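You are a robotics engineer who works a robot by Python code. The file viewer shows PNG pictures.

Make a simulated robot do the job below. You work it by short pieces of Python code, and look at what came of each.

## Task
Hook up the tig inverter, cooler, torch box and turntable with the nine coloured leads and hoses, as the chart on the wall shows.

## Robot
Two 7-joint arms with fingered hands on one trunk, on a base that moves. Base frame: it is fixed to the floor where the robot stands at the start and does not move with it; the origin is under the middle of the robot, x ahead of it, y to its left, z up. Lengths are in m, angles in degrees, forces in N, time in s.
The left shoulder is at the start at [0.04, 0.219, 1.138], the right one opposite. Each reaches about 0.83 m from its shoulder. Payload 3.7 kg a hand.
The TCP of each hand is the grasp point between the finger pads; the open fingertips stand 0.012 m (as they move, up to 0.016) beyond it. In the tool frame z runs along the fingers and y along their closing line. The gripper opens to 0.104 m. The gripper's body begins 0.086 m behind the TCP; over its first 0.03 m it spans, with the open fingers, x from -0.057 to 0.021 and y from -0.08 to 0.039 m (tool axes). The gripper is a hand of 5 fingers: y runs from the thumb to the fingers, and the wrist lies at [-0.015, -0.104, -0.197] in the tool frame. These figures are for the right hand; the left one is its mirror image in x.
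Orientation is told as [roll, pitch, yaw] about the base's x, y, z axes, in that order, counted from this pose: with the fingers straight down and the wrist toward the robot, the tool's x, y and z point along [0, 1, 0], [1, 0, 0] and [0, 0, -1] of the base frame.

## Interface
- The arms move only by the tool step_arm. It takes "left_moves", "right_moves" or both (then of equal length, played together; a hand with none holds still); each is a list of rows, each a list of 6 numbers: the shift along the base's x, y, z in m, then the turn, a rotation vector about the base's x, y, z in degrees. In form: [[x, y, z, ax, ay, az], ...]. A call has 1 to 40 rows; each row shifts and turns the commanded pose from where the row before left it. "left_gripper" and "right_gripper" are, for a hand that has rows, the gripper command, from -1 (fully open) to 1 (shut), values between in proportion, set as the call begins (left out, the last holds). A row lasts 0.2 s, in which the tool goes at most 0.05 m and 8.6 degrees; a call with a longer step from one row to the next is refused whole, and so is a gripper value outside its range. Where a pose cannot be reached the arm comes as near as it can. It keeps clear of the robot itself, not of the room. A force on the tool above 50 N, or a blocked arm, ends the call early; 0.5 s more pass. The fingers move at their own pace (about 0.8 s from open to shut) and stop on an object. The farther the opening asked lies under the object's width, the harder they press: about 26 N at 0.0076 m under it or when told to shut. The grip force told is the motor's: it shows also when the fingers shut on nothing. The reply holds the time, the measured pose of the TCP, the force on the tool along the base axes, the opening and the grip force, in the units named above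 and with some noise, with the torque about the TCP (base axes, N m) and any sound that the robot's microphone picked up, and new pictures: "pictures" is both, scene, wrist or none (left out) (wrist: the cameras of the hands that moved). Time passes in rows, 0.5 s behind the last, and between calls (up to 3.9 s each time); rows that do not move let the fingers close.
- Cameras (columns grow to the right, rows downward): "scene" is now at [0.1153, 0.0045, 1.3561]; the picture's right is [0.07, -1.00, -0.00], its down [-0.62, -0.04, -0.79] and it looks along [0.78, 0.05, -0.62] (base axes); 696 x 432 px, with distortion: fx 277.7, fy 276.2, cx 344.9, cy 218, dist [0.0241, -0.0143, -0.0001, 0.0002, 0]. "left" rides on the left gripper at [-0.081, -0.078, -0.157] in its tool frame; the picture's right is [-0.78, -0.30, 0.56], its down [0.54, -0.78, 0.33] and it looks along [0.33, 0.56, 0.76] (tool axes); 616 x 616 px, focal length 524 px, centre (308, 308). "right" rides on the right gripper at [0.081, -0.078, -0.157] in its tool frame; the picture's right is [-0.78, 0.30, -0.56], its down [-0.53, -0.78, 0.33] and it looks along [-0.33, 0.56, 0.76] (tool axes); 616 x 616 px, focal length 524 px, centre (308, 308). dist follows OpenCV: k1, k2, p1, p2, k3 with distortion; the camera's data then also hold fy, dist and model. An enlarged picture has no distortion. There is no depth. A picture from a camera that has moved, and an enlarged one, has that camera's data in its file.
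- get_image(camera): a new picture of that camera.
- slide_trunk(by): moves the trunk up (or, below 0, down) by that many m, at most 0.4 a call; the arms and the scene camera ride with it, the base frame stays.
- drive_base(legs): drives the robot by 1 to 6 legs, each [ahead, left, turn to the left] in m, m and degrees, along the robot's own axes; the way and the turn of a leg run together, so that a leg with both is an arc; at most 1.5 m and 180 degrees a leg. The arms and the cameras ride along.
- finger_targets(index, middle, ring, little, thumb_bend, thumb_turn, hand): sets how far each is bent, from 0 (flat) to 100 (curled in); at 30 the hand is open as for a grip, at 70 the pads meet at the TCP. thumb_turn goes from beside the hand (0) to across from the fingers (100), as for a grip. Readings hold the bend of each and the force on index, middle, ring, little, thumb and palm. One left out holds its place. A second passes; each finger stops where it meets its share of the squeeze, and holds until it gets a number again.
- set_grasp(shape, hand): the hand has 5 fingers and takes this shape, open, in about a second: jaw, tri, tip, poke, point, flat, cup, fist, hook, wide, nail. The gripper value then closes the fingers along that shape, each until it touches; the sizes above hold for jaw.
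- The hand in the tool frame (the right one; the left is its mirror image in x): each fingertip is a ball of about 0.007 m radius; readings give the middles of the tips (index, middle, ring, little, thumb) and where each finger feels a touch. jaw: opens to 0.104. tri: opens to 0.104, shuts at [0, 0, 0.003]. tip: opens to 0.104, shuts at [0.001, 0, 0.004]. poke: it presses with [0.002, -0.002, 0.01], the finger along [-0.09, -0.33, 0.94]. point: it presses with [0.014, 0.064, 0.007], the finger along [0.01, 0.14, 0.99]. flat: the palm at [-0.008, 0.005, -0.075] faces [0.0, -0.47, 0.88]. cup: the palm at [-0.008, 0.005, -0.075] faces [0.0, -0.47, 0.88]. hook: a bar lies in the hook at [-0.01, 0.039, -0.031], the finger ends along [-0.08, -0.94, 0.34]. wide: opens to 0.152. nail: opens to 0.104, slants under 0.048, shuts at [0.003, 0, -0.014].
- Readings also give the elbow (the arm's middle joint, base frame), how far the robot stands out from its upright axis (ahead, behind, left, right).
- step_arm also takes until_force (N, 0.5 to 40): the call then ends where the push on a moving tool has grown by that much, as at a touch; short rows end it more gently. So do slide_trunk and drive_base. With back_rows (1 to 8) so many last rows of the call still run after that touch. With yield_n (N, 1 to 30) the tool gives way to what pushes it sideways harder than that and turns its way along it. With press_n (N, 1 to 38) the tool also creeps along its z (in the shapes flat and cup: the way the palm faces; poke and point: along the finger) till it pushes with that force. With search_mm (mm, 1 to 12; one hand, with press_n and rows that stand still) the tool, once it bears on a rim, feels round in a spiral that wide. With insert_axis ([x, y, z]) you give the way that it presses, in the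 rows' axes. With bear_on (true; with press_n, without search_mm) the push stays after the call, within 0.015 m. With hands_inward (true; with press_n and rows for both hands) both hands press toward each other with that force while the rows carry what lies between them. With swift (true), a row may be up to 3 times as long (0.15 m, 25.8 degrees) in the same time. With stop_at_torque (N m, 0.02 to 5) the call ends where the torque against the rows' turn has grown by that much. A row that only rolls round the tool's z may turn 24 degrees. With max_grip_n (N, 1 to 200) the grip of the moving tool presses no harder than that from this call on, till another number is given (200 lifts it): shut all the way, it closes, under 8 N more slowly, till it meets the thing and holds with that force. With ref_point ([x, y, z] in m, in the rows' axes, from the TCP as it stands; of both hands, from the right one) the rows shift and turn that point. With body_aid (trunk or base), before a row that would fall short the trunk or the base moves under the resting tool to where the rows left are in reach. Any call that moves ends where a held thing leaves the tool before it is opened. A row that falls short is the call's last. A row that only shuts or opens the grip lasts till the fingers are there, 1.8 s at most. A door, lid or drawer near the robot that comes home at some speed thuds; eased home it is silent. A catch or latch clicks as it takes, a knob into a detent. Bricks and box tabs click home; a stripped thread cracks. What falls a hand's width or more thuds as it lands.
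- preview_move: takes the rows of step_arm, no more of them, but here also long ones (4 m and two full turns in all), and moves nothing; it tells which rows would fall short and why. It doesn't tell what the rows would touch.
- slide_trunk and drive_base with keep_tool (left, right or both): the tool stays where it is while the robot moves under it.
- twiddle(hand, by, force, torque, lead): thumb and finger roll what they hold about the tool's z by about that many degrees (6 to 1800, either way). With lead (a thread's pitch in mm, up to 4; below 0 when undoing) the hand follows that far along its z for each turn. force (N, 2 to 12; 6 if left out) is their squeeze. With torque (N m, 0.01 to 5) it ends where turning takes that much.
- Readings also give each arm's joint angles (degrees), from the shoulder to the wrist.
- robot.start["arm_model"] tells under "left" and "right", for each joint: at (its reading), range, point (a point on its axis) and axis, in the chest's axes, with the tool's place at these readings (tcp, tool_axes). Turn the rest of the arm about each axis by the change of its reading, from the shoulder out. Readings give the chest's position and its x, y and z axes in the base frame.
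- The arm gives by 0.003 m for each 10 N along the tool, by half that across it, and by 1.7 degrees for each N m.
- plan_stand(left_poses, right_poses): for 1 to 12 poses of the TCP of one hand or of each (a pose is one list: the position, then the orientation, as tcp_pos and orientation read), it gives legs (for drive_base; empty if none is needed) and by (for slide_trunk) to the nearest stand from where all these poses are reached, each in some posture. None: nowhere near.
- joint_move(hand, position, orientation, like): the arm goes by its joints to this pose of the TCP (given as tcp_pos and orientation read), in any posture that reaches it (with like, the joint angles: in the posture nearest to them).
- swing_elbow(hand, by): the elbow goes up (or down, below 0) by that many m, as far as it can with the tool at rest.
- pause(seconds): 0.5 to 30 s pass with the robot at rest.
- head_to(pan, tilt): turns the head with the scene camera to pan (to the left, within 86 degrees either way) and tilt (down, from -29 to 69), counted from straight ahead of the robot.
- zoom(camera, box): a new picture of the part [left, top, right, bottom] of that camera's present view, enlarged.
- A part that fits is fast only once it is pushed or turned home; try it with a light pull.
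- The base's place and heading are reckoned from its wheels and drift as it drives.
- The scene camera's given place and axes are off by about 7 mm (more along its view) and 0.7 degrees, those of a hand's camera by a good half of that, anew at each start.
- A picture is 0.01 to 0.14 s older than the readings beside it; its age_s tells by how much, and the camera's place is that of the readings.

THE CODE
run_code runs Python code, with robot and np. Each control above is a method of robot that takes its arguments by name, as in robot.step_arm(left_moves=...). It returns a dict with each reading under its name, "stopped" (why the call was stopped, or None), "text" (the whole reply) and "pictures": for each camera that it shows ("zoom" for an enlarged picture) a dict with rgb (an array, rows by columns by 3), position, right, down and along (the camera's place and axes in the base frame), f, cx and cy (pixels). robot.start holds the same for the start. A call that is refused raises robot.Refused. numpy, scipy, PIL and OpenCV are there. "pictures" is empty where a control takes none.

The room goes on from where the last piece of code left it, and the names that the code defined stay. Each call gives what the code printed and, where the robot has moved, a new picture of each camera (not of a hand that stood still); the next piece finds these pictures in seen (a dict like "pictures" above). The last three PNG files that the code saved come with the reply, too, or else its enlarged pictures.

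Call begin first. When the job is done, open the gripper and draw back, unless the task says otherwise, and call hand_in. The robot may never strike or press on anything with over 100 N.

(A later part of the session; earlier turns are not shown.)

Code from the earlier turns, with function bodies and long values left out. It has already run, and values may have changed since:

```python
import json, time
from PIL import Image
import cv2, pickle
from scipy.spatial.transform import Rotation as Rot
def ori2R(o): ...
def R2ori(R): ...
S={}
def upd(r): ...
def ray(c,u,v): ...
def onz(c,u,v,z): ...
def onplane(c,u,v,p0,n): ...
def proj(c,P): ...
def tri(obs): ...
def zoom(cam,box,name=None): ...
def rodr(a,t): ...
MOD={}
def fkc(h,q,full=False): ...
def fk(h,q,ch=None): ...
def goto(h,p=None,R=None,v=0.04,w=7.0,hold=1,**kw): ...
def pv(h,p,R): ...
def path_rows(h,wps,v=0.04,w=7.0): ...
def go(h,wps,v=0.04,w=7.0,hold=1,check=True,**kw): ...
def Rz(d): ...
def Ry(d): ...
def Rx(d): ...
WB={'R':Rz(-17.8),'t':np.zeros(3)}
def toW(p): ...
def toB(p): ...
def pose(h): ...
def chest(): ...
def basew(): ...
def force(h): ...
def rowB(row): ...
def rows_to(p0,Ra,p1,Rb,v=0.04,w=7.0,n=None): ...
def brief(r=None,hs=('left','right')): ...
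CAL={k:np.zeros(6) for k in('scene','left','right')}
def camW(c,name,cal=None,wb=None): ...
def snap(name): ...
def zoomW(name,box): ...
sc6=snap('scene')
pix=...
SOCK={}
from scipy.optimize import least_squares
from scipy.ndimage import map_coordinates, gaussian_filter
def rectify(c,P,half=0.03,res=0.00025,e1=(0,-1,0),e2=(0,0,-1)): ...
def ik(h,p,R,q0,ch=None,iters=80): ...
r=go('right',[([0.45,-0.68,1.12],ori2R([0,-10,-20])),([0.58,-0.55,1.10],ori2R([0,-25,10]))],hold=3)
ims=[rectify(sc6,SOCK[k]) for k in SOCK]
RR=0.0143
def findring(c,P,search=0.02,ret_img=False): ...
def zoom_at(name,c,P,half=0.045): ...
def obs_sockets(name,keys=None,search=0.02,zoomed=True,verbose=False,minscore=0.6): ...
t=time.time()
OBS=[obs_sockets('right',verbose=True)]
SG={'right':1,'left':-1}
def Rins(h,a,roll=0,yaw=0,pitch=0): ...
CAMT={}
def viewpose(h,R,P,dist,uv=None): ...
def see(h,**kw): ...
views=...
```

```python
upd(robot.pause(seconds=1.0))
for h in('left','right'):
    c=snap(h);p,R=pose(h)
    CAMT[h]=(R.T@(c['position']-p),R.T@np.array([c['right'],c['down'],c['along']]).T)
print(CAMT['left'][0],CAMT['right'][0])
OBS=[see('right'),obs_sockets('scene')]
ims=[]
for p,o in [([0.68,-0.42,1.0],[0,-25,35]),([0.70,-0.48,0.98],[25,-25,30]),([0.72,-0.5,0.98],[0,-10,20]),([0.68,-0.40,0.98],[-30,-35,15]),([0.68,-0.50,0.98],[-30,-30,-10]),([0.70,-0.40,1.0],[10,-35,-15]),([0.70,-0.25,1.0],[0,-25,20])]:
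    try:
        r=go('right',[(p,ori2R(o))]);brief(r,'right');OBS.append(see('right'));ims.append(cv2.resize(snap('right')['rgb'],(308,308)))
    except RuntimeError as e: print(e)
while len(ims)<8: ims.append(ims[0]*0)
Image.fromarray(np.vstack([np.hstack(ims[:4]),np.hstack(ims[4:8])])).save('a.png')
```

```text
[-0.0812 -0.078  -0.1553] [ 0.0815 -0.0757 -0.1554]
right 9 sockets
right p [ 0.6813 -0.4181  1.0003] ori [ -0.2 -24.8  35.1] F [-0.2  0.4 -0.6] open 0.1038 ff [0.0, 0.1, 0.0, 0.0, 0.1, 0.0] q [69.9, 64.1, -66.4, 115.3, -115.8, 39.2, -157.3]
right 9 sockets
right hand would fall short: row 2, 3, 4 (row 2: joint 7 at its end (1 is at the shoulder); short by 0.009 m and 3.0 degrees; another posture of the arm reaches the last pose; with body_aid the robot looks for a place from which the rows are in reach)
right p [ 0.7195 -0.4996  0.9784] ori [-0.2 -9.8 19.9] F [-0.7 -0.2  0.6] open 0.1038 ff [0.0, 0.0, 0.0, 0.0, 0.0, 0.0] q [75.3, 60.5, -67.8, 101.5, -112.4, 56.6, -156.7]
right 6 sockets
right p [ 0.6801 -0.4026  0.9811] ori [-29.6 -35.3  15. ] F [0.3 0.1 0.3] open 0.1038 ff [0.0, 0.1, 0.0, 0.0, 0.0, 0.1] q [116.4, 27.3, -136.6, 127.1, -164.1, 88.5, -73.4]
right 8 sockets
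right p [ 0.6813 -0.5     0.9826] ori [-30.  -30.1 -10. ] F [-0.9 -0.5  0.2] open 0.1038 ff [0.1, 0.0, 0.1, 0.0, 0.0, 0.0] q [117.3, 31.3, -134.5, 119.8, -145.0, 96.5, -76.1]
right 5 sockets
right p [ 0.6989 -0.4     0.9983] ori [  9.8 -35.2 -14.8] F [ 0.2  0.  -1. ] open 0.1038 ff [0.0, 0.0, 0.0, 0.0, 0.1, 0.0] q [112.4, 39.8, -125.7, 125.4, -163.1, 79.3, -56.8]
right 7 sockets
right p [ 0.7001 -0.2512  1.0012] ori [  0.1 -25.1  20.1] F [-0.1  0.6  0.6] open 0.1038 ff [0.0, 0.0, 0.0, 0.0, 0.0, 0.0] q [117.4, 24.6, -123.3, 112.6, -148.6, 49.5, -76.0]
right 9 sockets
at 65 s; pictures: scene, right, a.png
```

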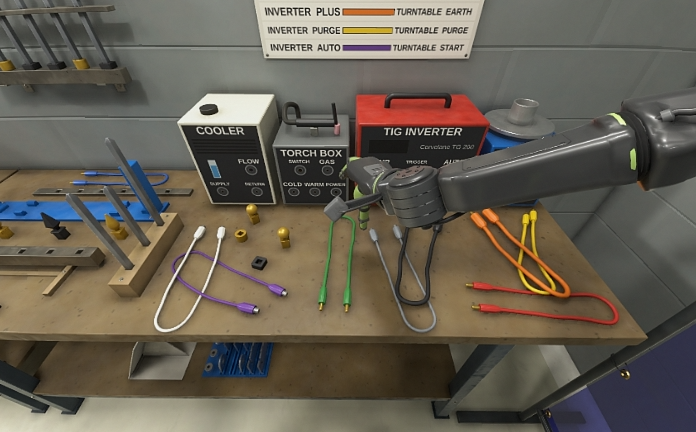

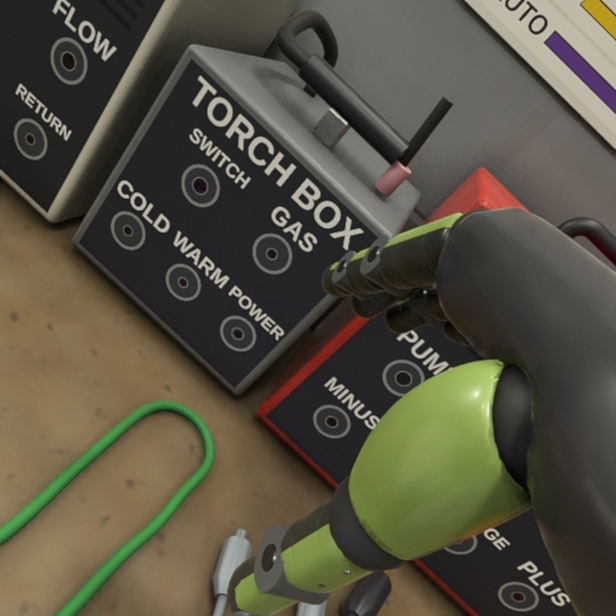

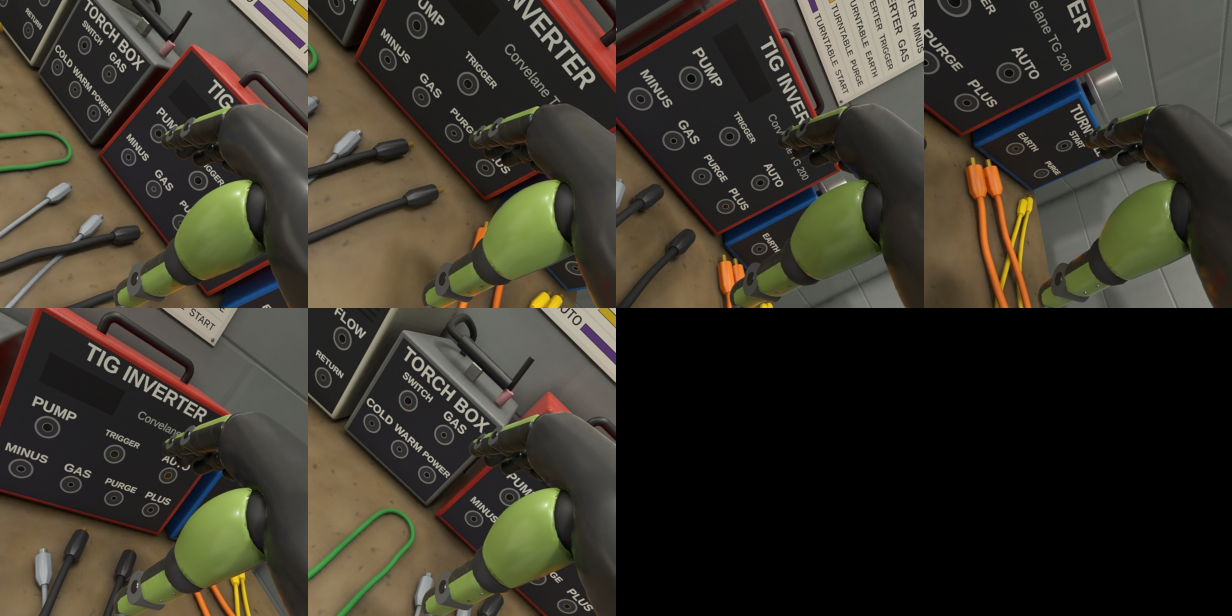

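```python
def camt(h):
    c=snap(h);p,R=pose(h);return R.T@(c['position']-p),Rot.from_matrix(R.T@np.array([c['right'],c['down'],c['along']]).T@CAMT[h][1].T).as_rotvec(degrees=True)
print(camt('right'))
r=go('right',[([0.55,-0.62,1.08],ori2R([0,-10,0]))]);brief(r,'right');upd(robot.pause(seconds=1));print(camt('right'))
r=go('left',[([0.45,0.15,1.16],ori2R([0,-10,20])),([0.58,0.0,1.10],ori2R([0,-25,-10]))]);brief(r,'left')
OBS.append(see('left'));print(camt('left'))
ims=[cv2.resize(snap('left')['rgb'],(308,308))]
for p,o in [([0.68,-0.10,1.02],[0,-25,-35]),([0.72,-0.05,1.0],[0,-10,-20]),([0.68,-0.10,1.0],[30,-35,-15]),([0.68,-0.03,1.02],[30,-30,10]),([0.70,-0.12,1.02],[-10,-35,15]),([0.70,-0.25,1.0],[0,-25,-20])]:
    try:
        r=go('left',[(p,ori2R(o))]);brief(r,'left');OBS.append(see('left'));ims.append(cv2.resize(snap('left')['rgb'],(308,308)));print(camt('left'))
    except RuntimeError as e: print(e)
while len(ims)<8: ims.append(ims[0]*0)
Image.fromarray(np.vstack([np.hstack(ims[:4]),np.hstack(ims[4:8])])).save('a.png')
```

```text
(array([ 0.0797, -0.0772, -0.1573]), array([-0.0343,  0.1456, -0.0742]))
  off target right 0.0045 0.2
right p [ 0.5513 -0.6167  1.0829] ori [  0.2 -10.    0. ] F [0.9 0.1 0.9] open 0.1038 ff [0.1, 0.0, 0.0, 0.0, 0.1, 0.1] q [141.6, 94.4, -112.4, 127.7, -101.4, 76.4, -144.8]
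(array([ 0.0798, -0.0775, -0.1559]), array([ 0.1389,  0.2725, -0.0273]))
left p [0.58   0.0004 1.0985] ori [  0.4 -24.8 -10.1] F [ 0.3 -0.1  0.7] open 0.1038 ff [0.0, 0.0, 0.0, 0.1, 0.0, 0.0] q [60.5, 74.3, -32.8, 139.9, 59.0, -74.6, 50.8]
left 8 sockets
(array([-0.0815, -0.0779, -0.1572]), array([ 0.1085, -0.231 , -0.0247]))
left p [ 0.6792 -0.0994  1.0204] ori [ -0.2 -25.  -34.8] F [-1.2 -0.9 -0.2] open 0.1038 ff [0.0, 0.1, 0.0, 0.0, 0.0, 0.0] q [56.7, 52.7, -44.9, 116.5, 59.3, -54.6, 20.9]
left 7 sockets
(array([-0.0817, -0.0766, -0.1573]), array([ 0.0688, -0.1808,  0.0051]))
left p [ 0.721  -0.0516  0.9994] ori [ -0.1 -10.1 -20.2] F [0.2 0.5 0.1] open 0.1038 ff [0.0, 0.1, 0.1, 0.0, 0.0, 0.0] q [65.4, 46.4, -49.3, 103.2, 56.8, -72.3, 26.1]
left 5 sockets
(array([-0.0818, -0.0774, -0.1578]), array([ 0.0639, -0.131 ,  0.0191]))
left p [ 0.68   -0.1007  1.0003] ori [ 30.1 -35.3 -14.7] F [0.7 0.2 0.5] open 0.1038 ff [0.0, 0.0, 0.0, 0.0, 0.0, 0.0] q [60.4, 35.4, -69.4, 126.2, -7.0, -96.1, 50.8]
left 7 sockets
(array([-0.0816, -0.0779, -0.1562]), array([ 0.0304, -0.1735,  0.0355]))
left p [ 0.6822 -0.0298  1.0203] ori [ 30.2 -29.7   9.6] F [0.8 0.6 0.5] open 0.1038 ff [0.1, 0.0, 0.0, 0.0, 0.1, 0.0] q [49.8, 21.5, -46.3, 117.5, -22.0, -113.1, 30.0]
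left 3 sockets
(array([-0.0829, -0.0782, -0.158 ]), array([ 0.0416, -0.1166, -0.0485]))
left p [ 0.6982 -0.119   1.019 ] ori [-10.3 -35.   15.7] F [ 0.4 -0.1  0.3] open 0.1038 ff [0.0, 0.0, 0.1, 0.0, 0.0, 0.0] q [38.5, 17.1, -34.7, 123.8, -11.8, -90.7, 49.1]
left 7 sockets
(array([-0.0819, -0.0772, -0.1578]), array([-0.1137, -0.1839,  0.0867]))
left p [ 0.7011 -0.2491  1.0009] ori [ -0.3 -24.8 -20.3] F [ 1.  -0.2 -0.1] open 0.1038 ff [0.0, 0.1, 0.0, 0.0, 0.1, 0.0] q [50.2, 12.7, -42.8, 111.1, 15.3, -82.3, 34.4]
left 9 sockets
(array([-0.0808, -0.077 , -0.1558]), array([ 0.0041, -0.1534, -0.151 ]))
at 88 s; pictures: scene, right, left, a.png
```

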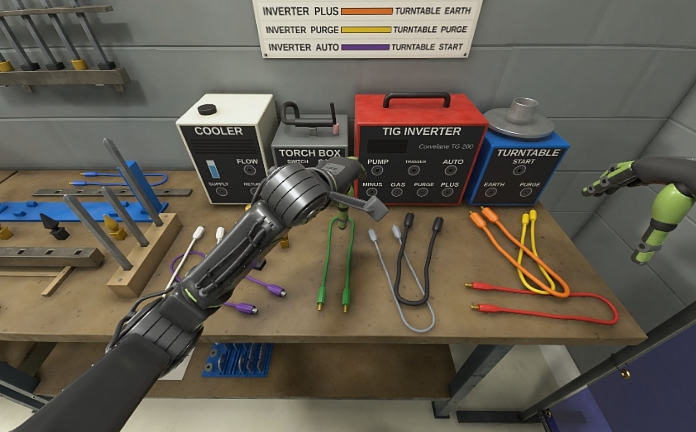

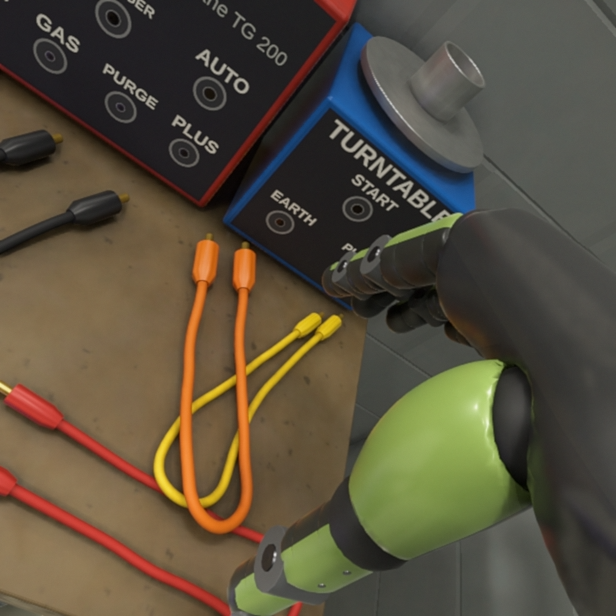

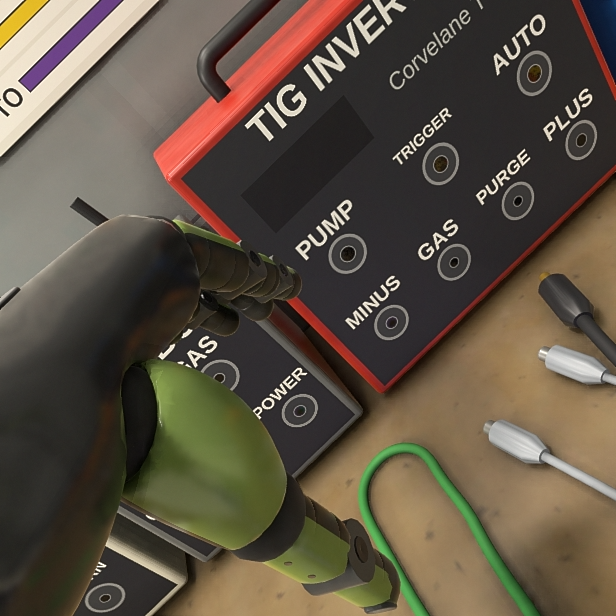

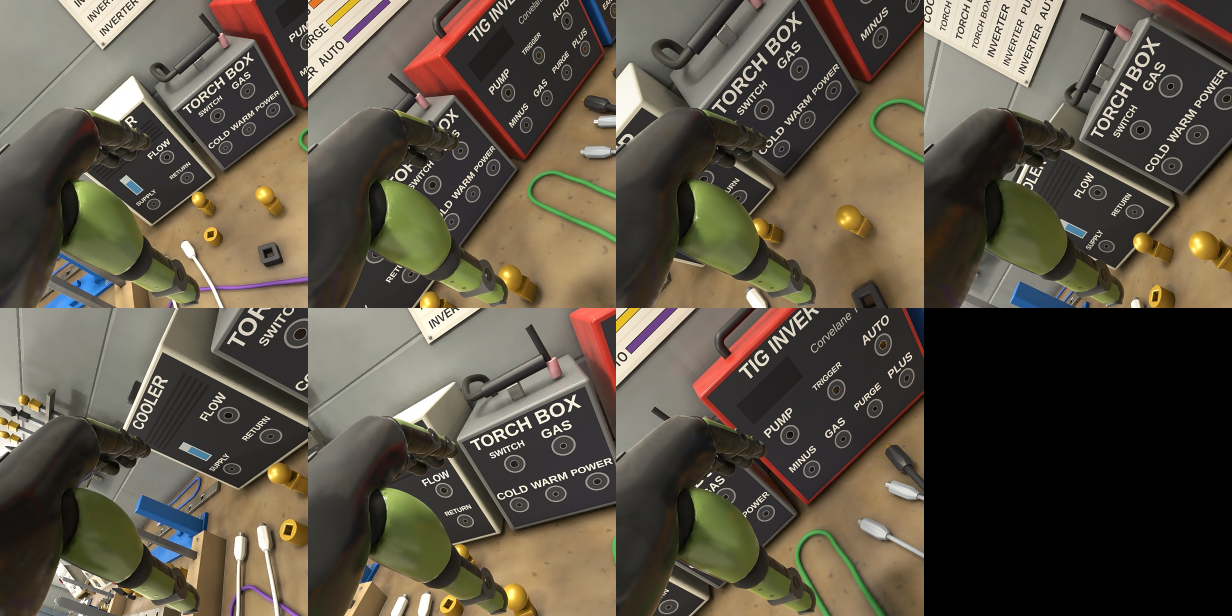

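```python
r=go('left',[([0.52,0.05,1.12],ori2R([0,-10,0]))]);brief(r,'left')
upd(robot.pause(seconds=1))
for pan,tilt in [(20,25),(-25,55),(0,42)]:
    upd(robot.head_to(pan=pan,tilt=tilt));upd(robot.pause(seconds=0.6));OBS.append(obs_sockets('scene',keys=list(SOCK)[::2]));print(len(OBS[-1]))
keys=list(SOCK);names=['scene','left','right']
def unpack(x): return {n:x[6*i:6*i+6] for i,n in enumerate(names)},{k:x[18+3*i:21+3*i] for i,k in enumerate(keys)}
def resid(x,detail=False):
    cal,P=unpack(x);out=[];D=[]
    for view in OBS:
        d_=[]
        for name,k,raw,uv in view:
            c=camW(raw,name,cal);o,d=ray(c,*uv);e=np.cross(P[k]-o,d)
            out.append(e/0.0005);d_.append(e)
        D.append(np.array(d_))
    if detail:return D
    pri=np.concatenate([np.r_[cal[n][:3]/0.006,cal[n][3:]/0.012] for n in names])
    return np.r_[np.concatenate(out),pri]
x0=np.r_[np.zeros(18),np.concatenate([SOCK[k] for k in keys])]
sol=least_squares(resid,x0,loss='soft_l1',x_scale=0.001)
cal,P=unpack(sol.x)
for n in names:print(n,cal[n][:3]*1000,np.degrees(cal[n][3:]))
for k in keys:print(k,P[k])
for v,D in zip(OBS,resid(sol.x,True)):print(v[0][0],len(v),(np.linalg.norm(D,axis=1)*1000).round(2))
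```

```text
left p [0.5192 0.0514 1.1209] ori [ -0.1 -10.    0. ] F [ 0.5 -0.9 -0.8] open 0.1038 ff [0.0, 0.0, 0.1, 0.0, 0.0, 0.0] q [70.6, 74.0, -24.4, 135.6, 79.8, -100.1, 51.0]
8
9
9
scene [-3.8098 -0.3845 -3.7045] [-0.413  -0.3654 -0.2618]
left [-1.3213  1.7502 -3.184 ] [ 0.5066  0.015  -0.2109]
right [-2.7367 -5.9878  3.1574] [-0.4448 -0.0415  0.2732]
c_supply [0.9084 0.1302 0.8606]
c_return [0.9099 0.0302 0.8598]
c_flow [0.9096 0.0302 0.9353]
t_cold [ 0.9102 -0.0783  0.8602]
t_warm [ 0.9101 -0.1404  0.8607]
t_power [ 0.9099 -0.2025  0.8611]
t_switch [ 0.9102 -0.1052  0.9355]
t_gas [ 0.9102 -0.1804  0.9357]
i_minus [ 0.9108 -0.3103  0.8611]
i_gas [ 0.9111 -0.3833  0.8612]
i_purge [ 0.9124 -0.4573  0.8606]
i_plus [ 0.9122 -0.53    0.8613]
i_pump [ 0.9112 -0.3202  0.9359]
i_trigger [ 0.9123 -0.4202  0.9356]
i_auto [ 0.9128 -0.5203  0.9357]
u_earth [ 0.9143 -0.6553  0.8603]
u_purge [ 0.9155 -0.7563  0.8598]
u_start [ 0.9147 -0.7052  0.9357]
right 9 [0.68 0.65 0.68 0.42 0.78 0.74 0.87 0.43 0.35]
scene 18 [0.13 0.14 0.12 0.27 0.19 0.27 0.11 0.27 0.12 0.06 0.12 0.25 0.19 0.3  0.27 0.17 0.13 0.6 ]
right 9 [0.57 0.45 0.52 0.47 0.29 0.18 0.49 0.39 0.05]
right 6 [0.2  0.24 0.19 0.15 0.4  0.42]
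right 8 [0.85 1.07 1.06 1.63 0.94 1.   1.26 1.66]
right 5 [0.92 0.87 0.63 0.25 0.18]
right 7 [0.37 0.18 0.16 0.31 0.46 0.3  0.13]
right 9 [1.12 1.36 0.61 0.42 0.2  0.48 0.24 0.18 0.76]
left 8 [0.25 0.13 0.25 0.04 0.11 0.26 0.1  0.12]
left 7 [0.58 0.27 0.56 0.34 0.56 0.74 0.57]
left 5 [0.51 0.42 0.45 0.28 0.33]
left 7 [0.36 0.87 0.94 1.08 1.18 1.1  0.98]
left 3 [1.03 0.81 0.86]
left 7 [0.8  0.56 0.54 0.31 0.28 0.42 0.33]
left 9 [0.51 0.63 0.66 0.5  0.14 0.16 0.83 0.33 0.15]
scene 8 [0.17 0.25 0.35 0.41 0.29 0.33 0.38 0.38]
scene 9 [0.1  0.16 0.18 0.12 0.05 0.21 0.15 0.33 0.19]
scene 9 [0.16 0.19 0.27 0.18 0.2  0.08 0.2  0.25 0.15]
at 97 s; pictures: scene, left, 228_zoom.png, 229_zoom.png, 230_zoom.png
```

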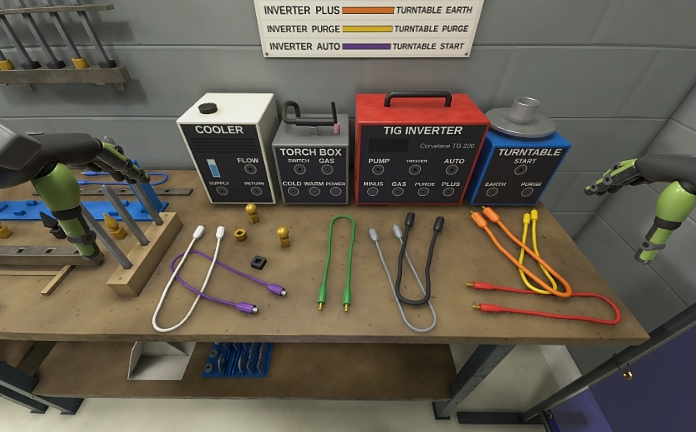

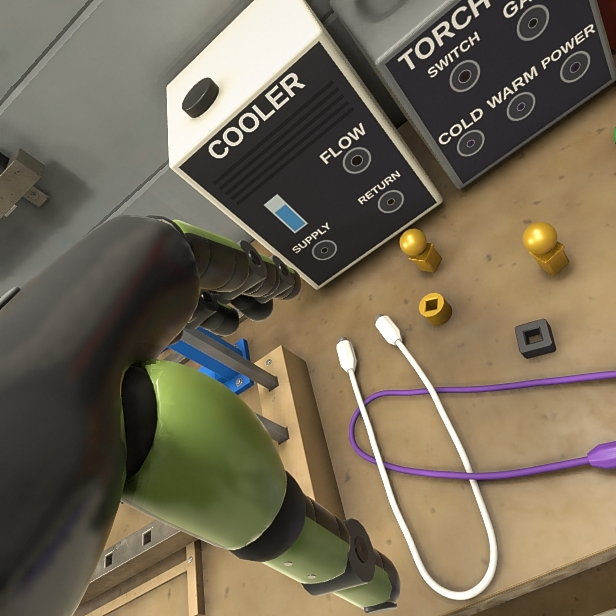

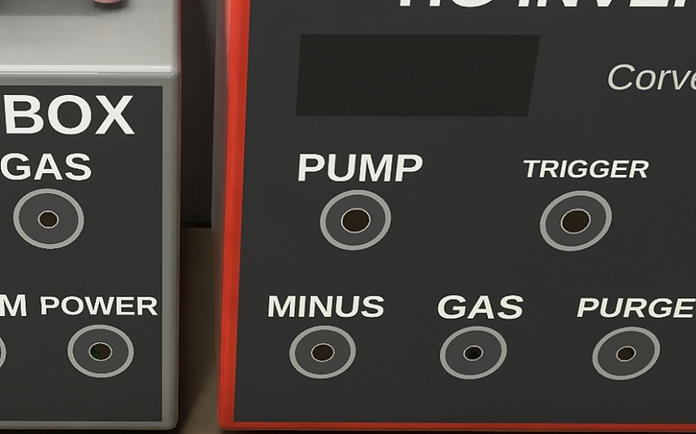

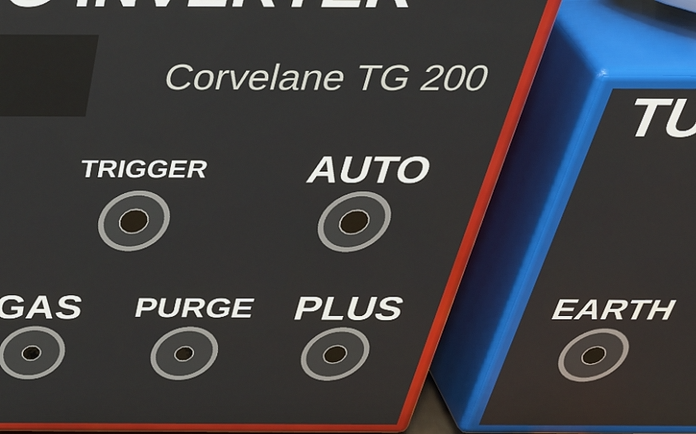

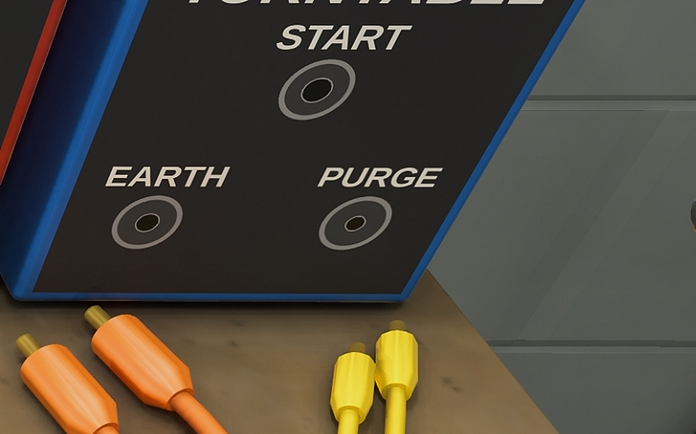

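```python
upper={'c_flow','t_switch','t_gas','i_pump','i_trigger','i_auto','u_start'}
nv=len(OBS)
def unpack2(x):
    cal={n:x[6*i:6*i+6] for i,n in enumerate(names)}
    u0,sl,z0,z1=x[18:22]
    P={k:np.array([u0+sl*(x[22+i]+0.3),x[22+i],z1 if k in upper else z0]) for i,k in enumerate(keys)}
    return cal,P,x[40:].reshape(nv,6)
pre=[[(k,)+ (np.array(raw['position']),np.array([raw['right'],raw['down'],raw['along']]).T,np.array([raw['right'],raw['down'],raw['along']])@ray(raw,*uv)[1]) for name,k,raw,uv in view] for view in OBS]
def resid2(x,detail=False):
    cal,P,N=unpack2(x);out=[]
    for j,view in enumerate(pre):
        name=OBS[j][0][0];xx=cal[name]+N[j];Rr=Rot.from_rotvec(xx[3:]).as_matrix();d_=[]
        for k,o,A,dc in view:
            oo=toW(o+A@xx[:3]);d=WB['R']@A@Rr@dc
            d_.append(np.cross(P[k]-oo,d)/0.00015)
        out.append(np.array(d_))
    if detail:return out
    pri=np.concatenate([np.r_[cal[n][:3]/0.005,cal[n][3:]/0.01] for n in names])
    sg=np.array([[0.0007]*3+[0.0017]*3 if OBS[j][0][0]!='scene' else [0.0003]*3+[0.0005]*3 for j in range(nv)])
    return np.r_[np.concatenate(out).ravel(),pri,(N/sg).ravel()]
x0=np.r_[sol.x[:18],0.911,-0.007,0.86,0.935,[P[k][1] for k in keys],np.zeros(6*nv)]
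sol2=least_squares(resid2,x0,x_scale=0.001)
cal,P2,N=unpack2(sol2.x)
for n in names:print(n,cal[n][:3]*1000,np.degrees(cal[n][3:]))
print(sol2.x[18:40])
print([round(float(np.sqrt((D**2).sum(1).mean())*0.15),2) for D in resid2(sol2.x,True)])
print(np.c_[N[:,:3]*1000,np.degrees(N[:,3:])].round(2))
```

```text
scene [-2.9334 -1.1826 -4.1773] [-0.4809 -0.2759 -0.1973]
left [-0.302  -1.9511 -3.2598] [ 0.2258  0.0661 -0.0931]
right [-2.3253 -1.2622  2.2468] [-0.091   0.1242  0.3718]
[ 0.9109 -0.0053  0.8607  0.9357  0.128   0.0277  0.0278 -0.0803 -0.1423 -0.2044 -0.1073 -0.1824 -0.3124 -0.3856 -0.4596 -0.5327 -0.3224 -0.4226 -0.5227
 -0.6576 -0.7578 -0.7078]
[0.08, 0.06, 0.04, 0.04, 0.02, 0.06, 0.03, 0.05, 0.04, 0.04, 0.02, 0.06, 0.01, 0.04, 0.04, 0.08, 0.08, 0.06]
[[ 0.25  0.84 -0.32 -0.06 -0.05 -0.03]
 [-0.07 -0.02 -0.18 -0.   -0.   -0.  ]
 [-0.22 -0.13  0.46  0.01 -0.01 -0.05]
 [-0.32 -0.06  0.78 -0.02 -0.   -0.04]
 [ 0.43 -0.18  0.02  0.04  0.04  0.01]
 [-0.3   0.36  0.02 -0.06  0.   -0.02]
 [ 0.32 -0.55 -0.27  0.05  0.03  0.03]
 [-0.21 -0.31 -0.64  0.05 -0.01  0.1 ]
 [ 0.08 -0.24  0.05  0.07 -0.    0.01]
 [-0.28  0.09 -0.03 -0.   -0.04 -0.01]
 [-0.2   0.29 -0.14 -0.03 -0.01  0.  ]
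 [-0.   -0.85 -0.18  0.04 -0.04 -0.03]
 [ 0.06  0.27  0.03 -0.04  0.01  0.  ]
 [ 0.39  0.61  0.43 -0.07  0.02  0.01]
 [-0.06 -0.21 -0.22  0.04  0.06  0.02]
 [ 0.04  0.15  0.19 -0.01  0.    0.01]
 [ 0.02 -0.1  -0.02  0.01 -0.01 -0.  ]
 [-0.01 -0.04 -0.    0.    0.   -0.01]]
at 97 s; pictures: none, as the robot has not moved
```

```python
CAL.update(cal)
u0,sl=sol2.x[18:20]
dR=Rz(np.degrees(np.arctan(sl)));c0=np.array([u0,-0.3,0])
SOCK={k:dR@(P2[k]-c0)+c0 for k in keys}
WB['t']=dR@(WB['t']-c0)+c0;WB['R']=dR@WB['R']
UP=u0
for k in SOCK:print(k,SOCK[k])
def ortho(c,z,ur=(0.46,0.95),vr=(-0.92,0.28),res=0.001,grid=0.05):
    us=np.arange(ur[1],ur[0],-res);vs=np.arange(vr[1],vr[0],-res)
    X=np.stack([np.repeat(us[:,None],len(vs),1),np.repeat(vs[None],len(us),0),np.full((len(us),len(vs)),z)],-1)
    cs=c if isinstance(c,list) else [c];im=np.zeros(X.shape[:2]+(3,),np.uint8)
    for c in cs:
        uv=proj(c,X).astype(np.float32);H,W_=c['rgb'].shape[:2]
        ok=(uv[...,0]>0)&(uv[...,0]<W_-1)&(uv[...,1]>0)&(uv[...,1]<H-1)&((X-c['position'])@c['along']>0.02)
        im[ok]=cv2.remap(c['rgb'],uv[...,0],uv[...,1],cv2.INTER_CUBIC)[ok]
    if grid:
        ov=im.copy()
        for g in np.arange(np.ceil(ur[0]/grid),ur[1]/grid)*grid:
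            y=int(round((ur[1]-g)/res));cv2.line(ov,(0,y),(im.shape[1],y),(255,255,255),1);cv2.putText(im,'%.2f'%g,(2,y-2),0,0.4,(0,255,255),1);cv2.putText(ov,'%.2f'%g,(2,y-2),0,0.4,(0,255,255),1)
        for g in np.arange(np.ceil(vr[0]/grid),vr[1]/grid)*grid:
            x=int(round((vr[1]-g)/res));cv2.line(ov,(x,0),(x,im.shape[0]),(255,255,255),1);cv2.putText(im,'%.2f'%g,(x+2,12),0,0.35,(0,255,255),1);cv2.putText(ov,'%.2f'%g,(x+2,12),0,0.35,(0,255,255),1)
        im=cv2.addWeighted(im,0.75,ov,0.25,0)
    return im
def front(cs,u=None,vr=(-0.85,0.22),zr=(0.78,1.10),res=0.0008,grid=0.05):
    u=UP if u is None else u
    zs=np.arange(zr[1],zr[0],-res);vs=np.arange(vr[1],vr[0],-res)
    X=np.stack([np.full((len(zs),len(vs)),u),np.repeat(vs[None],len(zs),0),np.repeat(zs[:,None],len(vs),1)],-1)
    im=np.zeros(X.shape[:2]+(3,),np.uint8)
    for c in cs:
        uv=proj(c,X).astype(np.float32);H,W_=c['rgb'].shape[:2]
        ok=(uv[...,0]>0)&(uv[...,0]<W_-1)&(uv[...,1]>0)&(uv[...,1]<H-1)
        im[ok]=cv2.remap(c['rgb'],uv[...,0],uv[...,1],cv2.INTER_CUBIC)[ok]
    ov=im.copy()
    for g in np.arange(np.ceil(zr[0]/grid),zr[1]/grid)*grid:
        y=int(round((zr[1]-g)/res));cv2.line(ov,(0,y),(im.shape[1],y),(255,255,255),1);cv2.putText(im,'%.2f'%g,(2,y-2),0,0.4,(0,255,255),1)
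    for g in np.arange(np.ceil(vr[0]/grid),vr[1]/grid)*grid:
        x=int(round((vr[1]-g)/res));cv2.line(ov,(x,0),(x,im.shape[0]),(255,255,255),1);cv2.putText(im,'%.2f'%g,(x+2,12),0,0.35,(0,255,255),1)
    return cv2.addWeighted(im,0.8,ov,0.2,0)
def save(im,n='a.png'): Image.fromarray(im).save(n)
Z0=[snap('scene')]+[zoomW('scene',[x,y,x+232,y+144]) for y in (80,205) for x in (110,290,440)]
save(front(Z0),'a.png');save(ortho(Z0,0.82,res=0.0008),'b.png');save(Z0[4]['rgb'],'c.png')
```

```text
c_supply [0.9109 0.128  0.8607]
c_return [0.9109 0.0277 0.8607]
c_flow [0.9109 0.0278 0.9357]
t_cold [ 0.9109 -0.0803  0.8607]
t_warm [ 0.9109 -0.1423  0.8607]
t_power [ 0.9109 -0.2044  0.8607]
t_switch [ 0.9109 -0.1073  0.9357]
t_gas [ 0.9109 -0.1824  0.9357]
i_minus [ 0.9109 -0.3124  0.8607]
i_gas [ 0.9109 -0.3856  0.8607]
i_purge [ 0.9109 -0.4596  0.8607]
i_plus [ 0.9109 -0.5327  0.8607]
i_pump [ 0.9109 -0.3224  0.9357]
i_trigger [ 0.9109 -0.4226  0.9357]
i_auto [ 0.9109 -0.5227  0.9357]
u_earth [ 0.9109 -0.6576  0.8607]
u_purge [ 0.9109 -0.7578  0.8607]
u_start [ 0.9109 -0.7078  0.9357]
at 97 s; pictures: a.png, b.png, c.png
```

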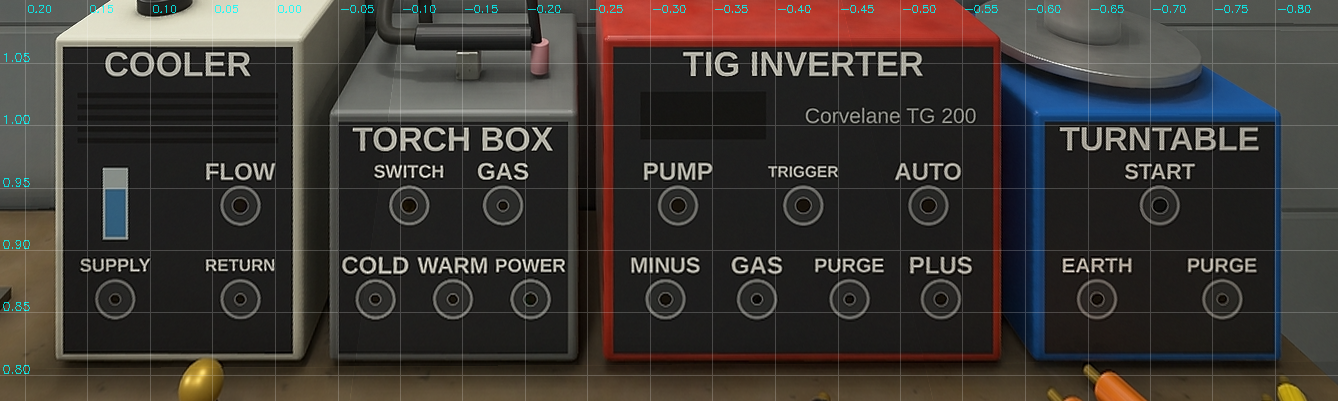

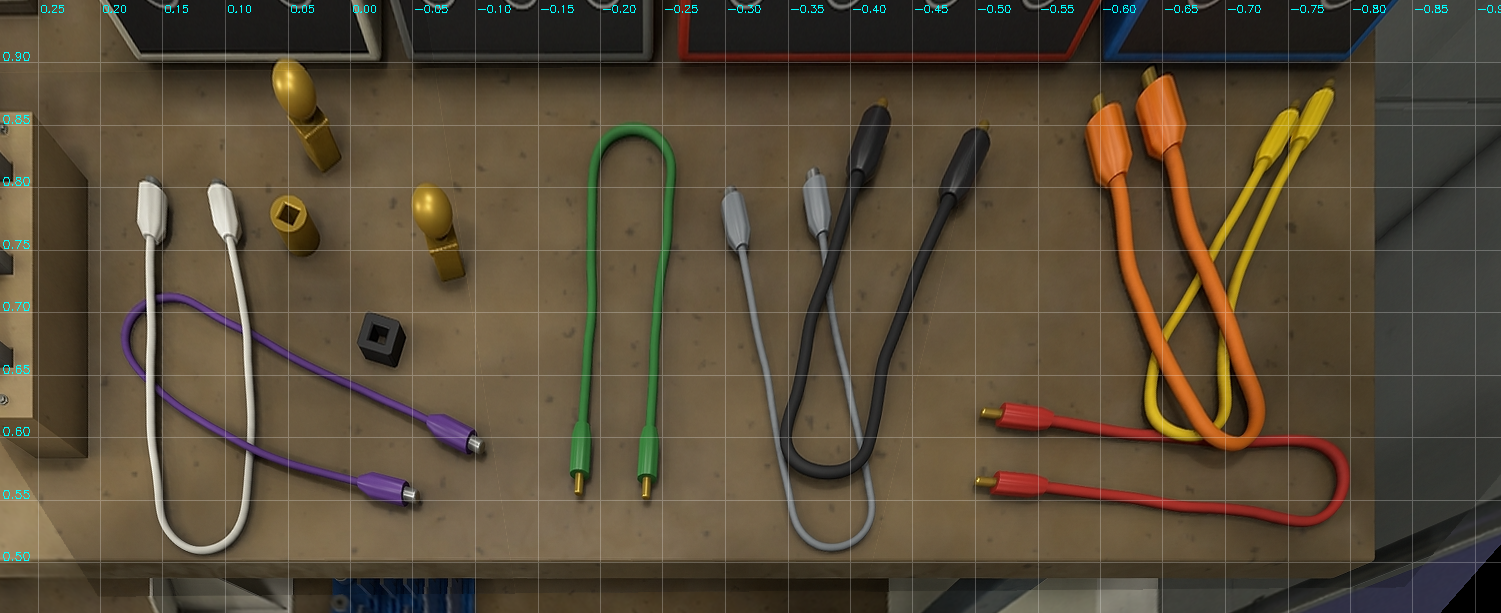

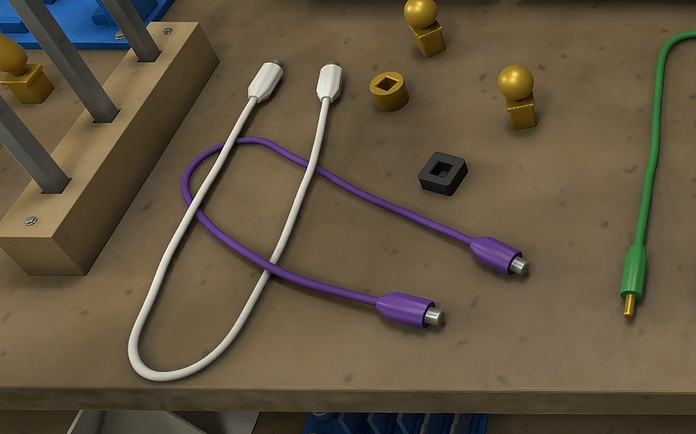

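```python
ZT=0.8107
r=go('right',[([0.60,-0.42,1.03],Rins('right',35))]);brief(r,'right')
def grip(h,g,n=4,**kw):
    return upd(robot.step_arm(**{h+'_moves':[[0]*6]*n,h+'_gripper':g},**kw))
def hinfo(h): print(S[h+'_shape'],'open',S[h+'_opening'],'bend',S[h+'_bend'],'tips',S[h+'_fingertips'],'ff',S[h+'_finger forces'])
ims=[]
for shp in('tri','tip'):
    upd(robot.set_grasp(shape=shp,hand='right'));hinfo('right')
    for g in(0.2,0.6):
        grip('right',g);hinfo('right')
    c=snap('scene');uv=proj(c,pose('right')[0])
    ims.append(np.hstack([cv2.resize(zoom('scene',[uv[0]-110,uv[1]-110,uv[0]+110,uv[1]+50])['rgb'],(696,434)),cv2.resize(snap('right')['rgb'],(434,434))]))
save(np.vstack(ims),'a.png')
save(zoom('scene',[170,235,250,310])['rgb'],'b.png');save(zoom('scene',[490,255,590,320])['rgb'],'c.png')
```

```text
right p [ 0.5966 -0.4215  1.0289] ori [ 34.7   0.3 -90.1] F [-0.4  0.7 -0.1] open 0.1038 ff [0.0, 0.0, 0.1, 0.0, 0.0, 0.1] q [127.3, 26.4, -118.7, 124.9, -97.8, 102.4, 10.6]
tri open 0.102 bend [31.0, 30.0, 93.0, 93.0, 30.0, 97.0] tips [[0.0089, 0.0581, 0.0026], [-0.0086, 0.0585, 0.0044], [-0.0249, -0.0066, -0.0529], [-0.0359, -0.0086, -0.0573], [0.0001, -0.0587, 0.0026]] ff [0.0, 0.0, 0.1, 0.0, 0.0, 0.0]
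tri open 0.0416 bend [54.0, 54.0, 95.0, 96.0, 53.0, 100.0] tips [[0.0084, 0.0283, 0.0039], [-0.0087, 0.0279, 0.0042], [-0.0252, -0.0069, -0.0551], [-0.0364, -0.0095, -0.0619], [0.0004, -0.0279, 0.0034]] ff [0.1, 0.0, 0.0, 0.0, 0.0, 0.0]
tri open 0.0227 bend [62.0, 62.0, 95.0, 96.0, 61.0, 100.0] tips [[0.008, 0.0169, 0.0039], [-0.0088, 0.0181, 0.0041], [-0.0252, -0.0069, -0.0551], [-0.0367, -0.0078, -0.0617], [-0.0006, -0.0186, 0.0037]] ff [0.0, 0.0, 0.0, 0.1, 0.0, 0.0]
tip open 0.0971 bend [31.0, 92.0, 95.0, 96.0, 35.0, 98.0] tips [[0.0015, 0.0579, 0.0031], [-0.0087, -0.0047, -0.0451], [-0.0252, -0.0069, -0.0551], [-0.0367, -0.0078, -0.0617], [-0.0009, -0.0583, 0.0017]] ff [0.1, 0.1, 0.1, 0.1, 0.0, 0.0]
tip open 0.0404 bend [54.0, 93.0, 95.0, 96.0, 55.0, 100.0] tips [[-0.0004, 0.0266, 0.0039], [-0.0093, -0.0041, -0.0469], [-0.0252, -0.0069, -0.0551], [-0.0369, -0.0079, -0.0621], [0.0001, -0.029, 0.0029]] ff [0.0, 0.1, 0.0, 0.0, 0.0, 0.0]
tip open 0.0185 bend [61.0, 93.0, 95.0, 96.0, 63.0, 100.0] tips [[0.0003, 0.0167, 0.0039], [-0.0089, -0.0033, -0.0468], [-0.0252, -0.0069, -0.0551], [-0.0366, -0.0084, -0.0623], [0.0004, -0.0191, 0.003]] ff [0.1, 0.0, 0.0, 0.0, 0.0, 0.0]
at 111 s; pictures: scene, right, a.png, b.png, c.png
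```

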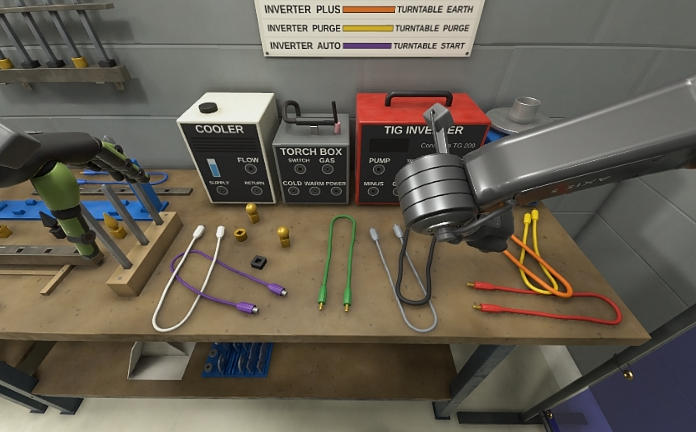

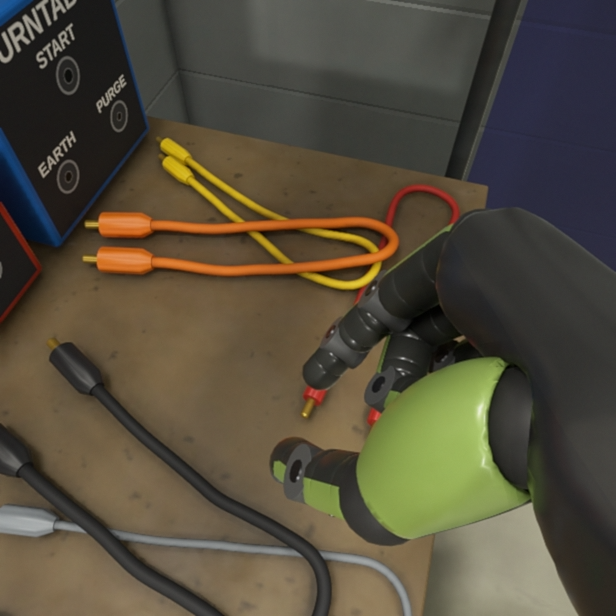

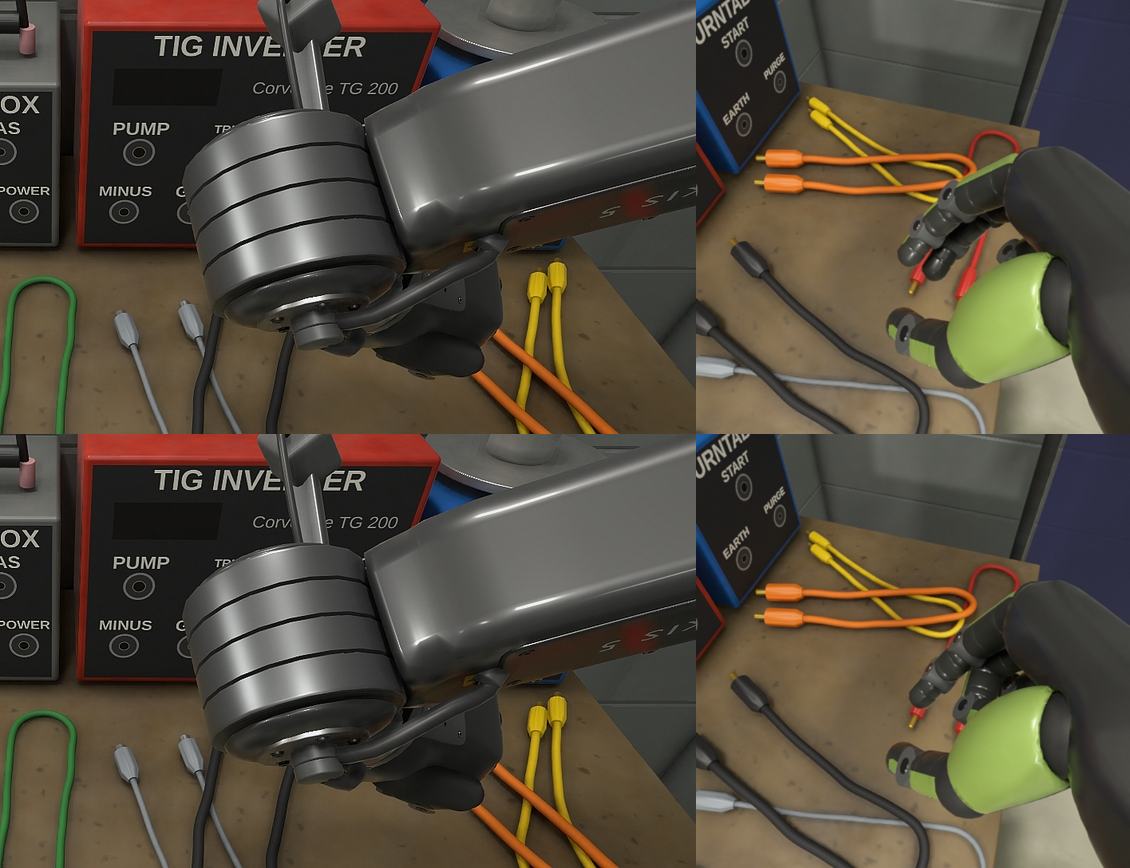

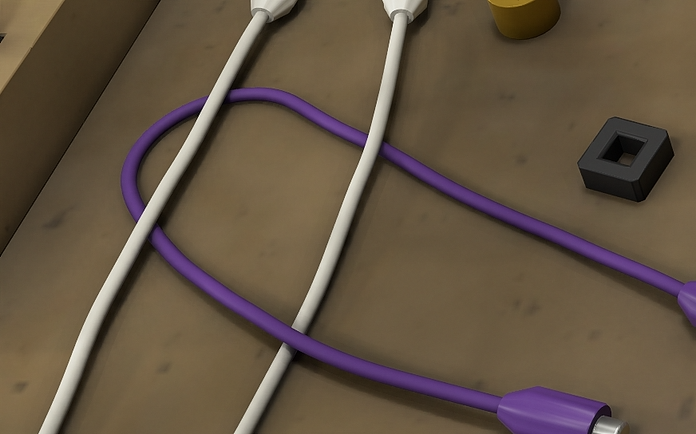

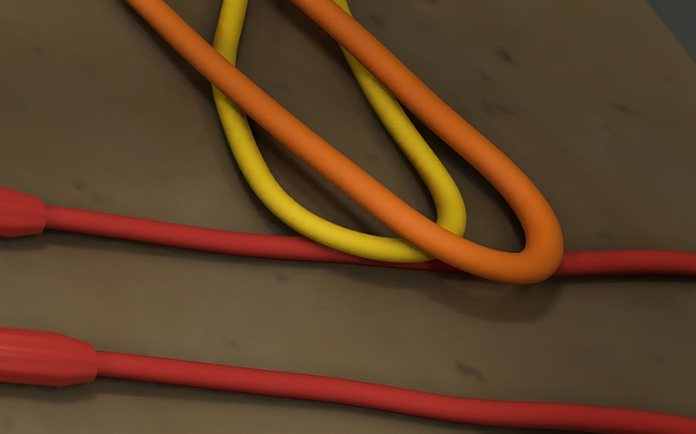

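```python
upd(robot.set_grasp(shape='tri',hand='right'))
r=go('right',[([0.70,-0.40,0.93],Rins('right',25))]);brief(r,'right');print(toW(S['right_elbow']))
upd(robot.pause(seconds=0.8))
c=snap('right')
VA={}
for k,P_ in dict(black2=[0.825,-0.495,0.822],black1=[0.84,-0.415,0.822],grey2=[0.79,-0.372,0.821],orange1=[0.845,-0.605,0.822]).items():
    print(k,proj(c,P_));VA[k]=zoom_at('right',c,P_,0.035)
save(np.vstack([np.hstack([VA['black2']['rgb'],VA['black1']['rgb']]),np.hstack([VA['grey2']['rgb'],VA['orange1']['rgb']])]))
save(np.zeros((8,8,3),np.uint8),'b.png');save(np.zeros((8,8,3),np.uint8),'c.png')
```

```text
right p [ 0.7011 -0.4002  0.9295] ori [ 25.2  -0.1 -90.2] F [ 0.6 -0.1 -0.1] open 0.0975 ff [0.0, 0.0, 0.0, 0.0, 0.0, 0.1] q [111.0, 16.2, -124.3, 94.6, -102.7, 92.0, -6.3]
[ 0.4827 -0.5301  1.2362]
black2 [140.904  272.8998]
black1 [ 47.0692 372.0448]
grey2 [ 91.9891 479.2744]
orange1 [184.3804 155.2023]
at 115 s; pictures: scene, right, a.png, b.png, c.png
```

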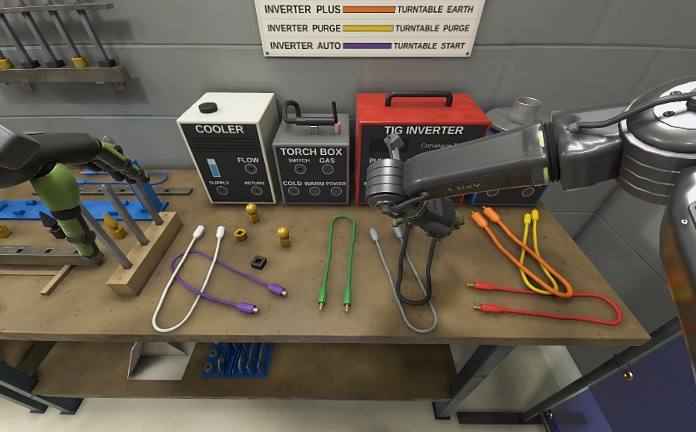

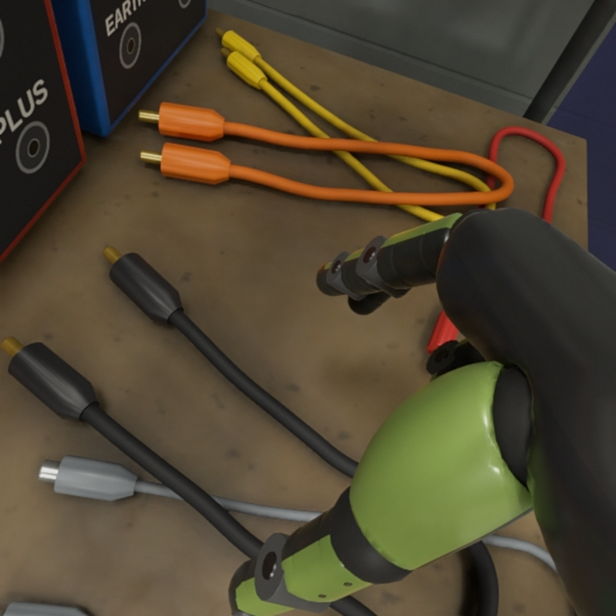

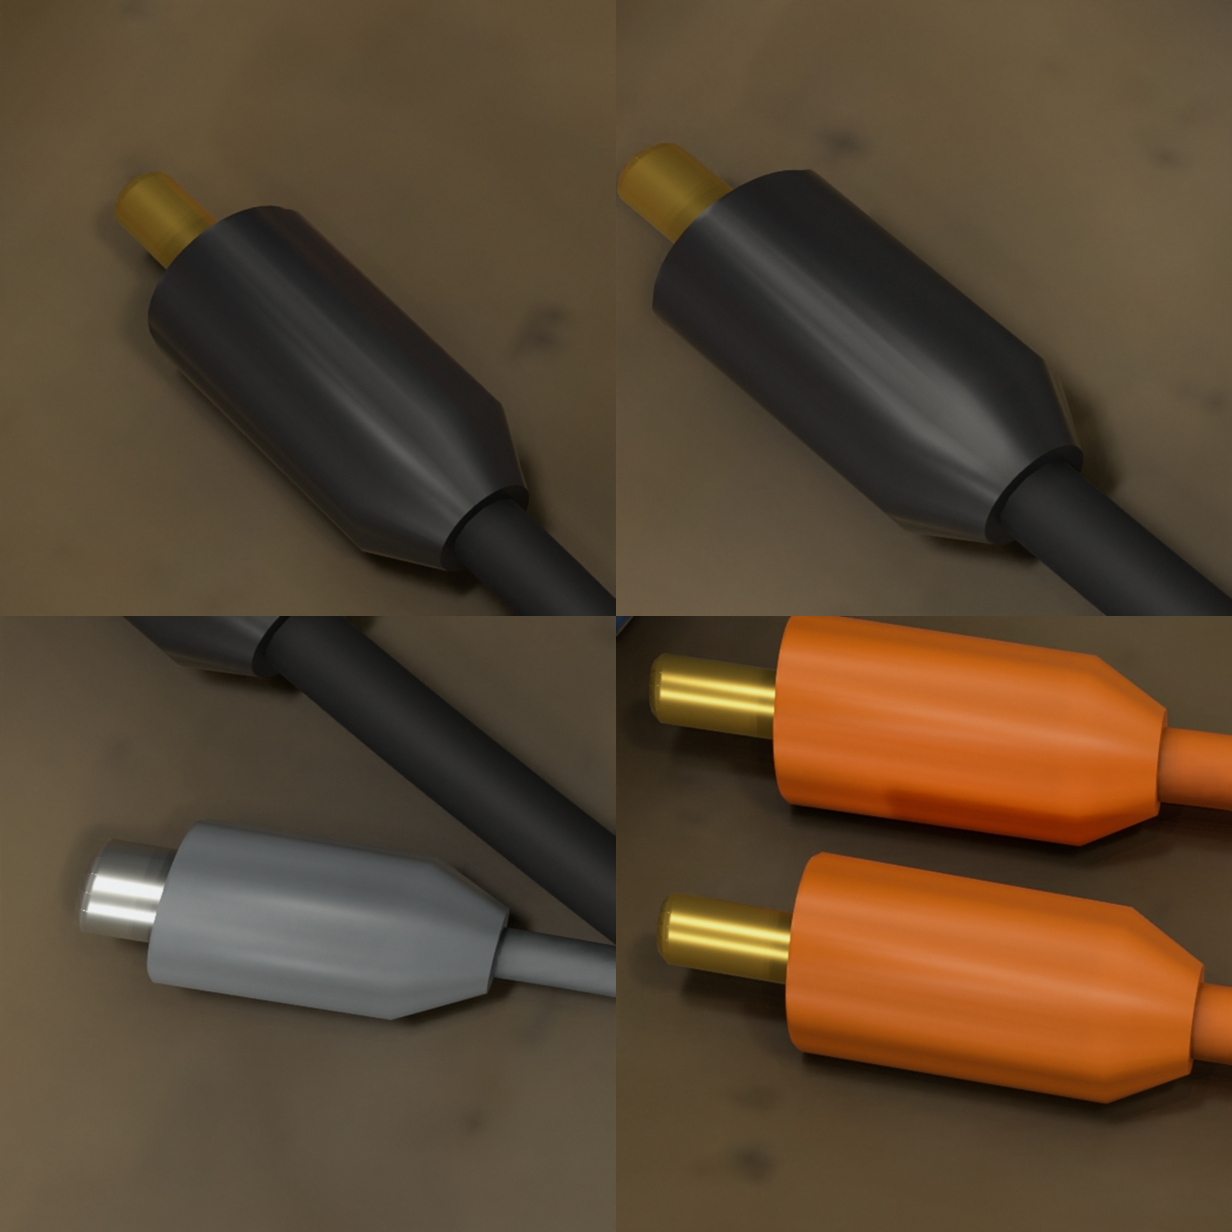

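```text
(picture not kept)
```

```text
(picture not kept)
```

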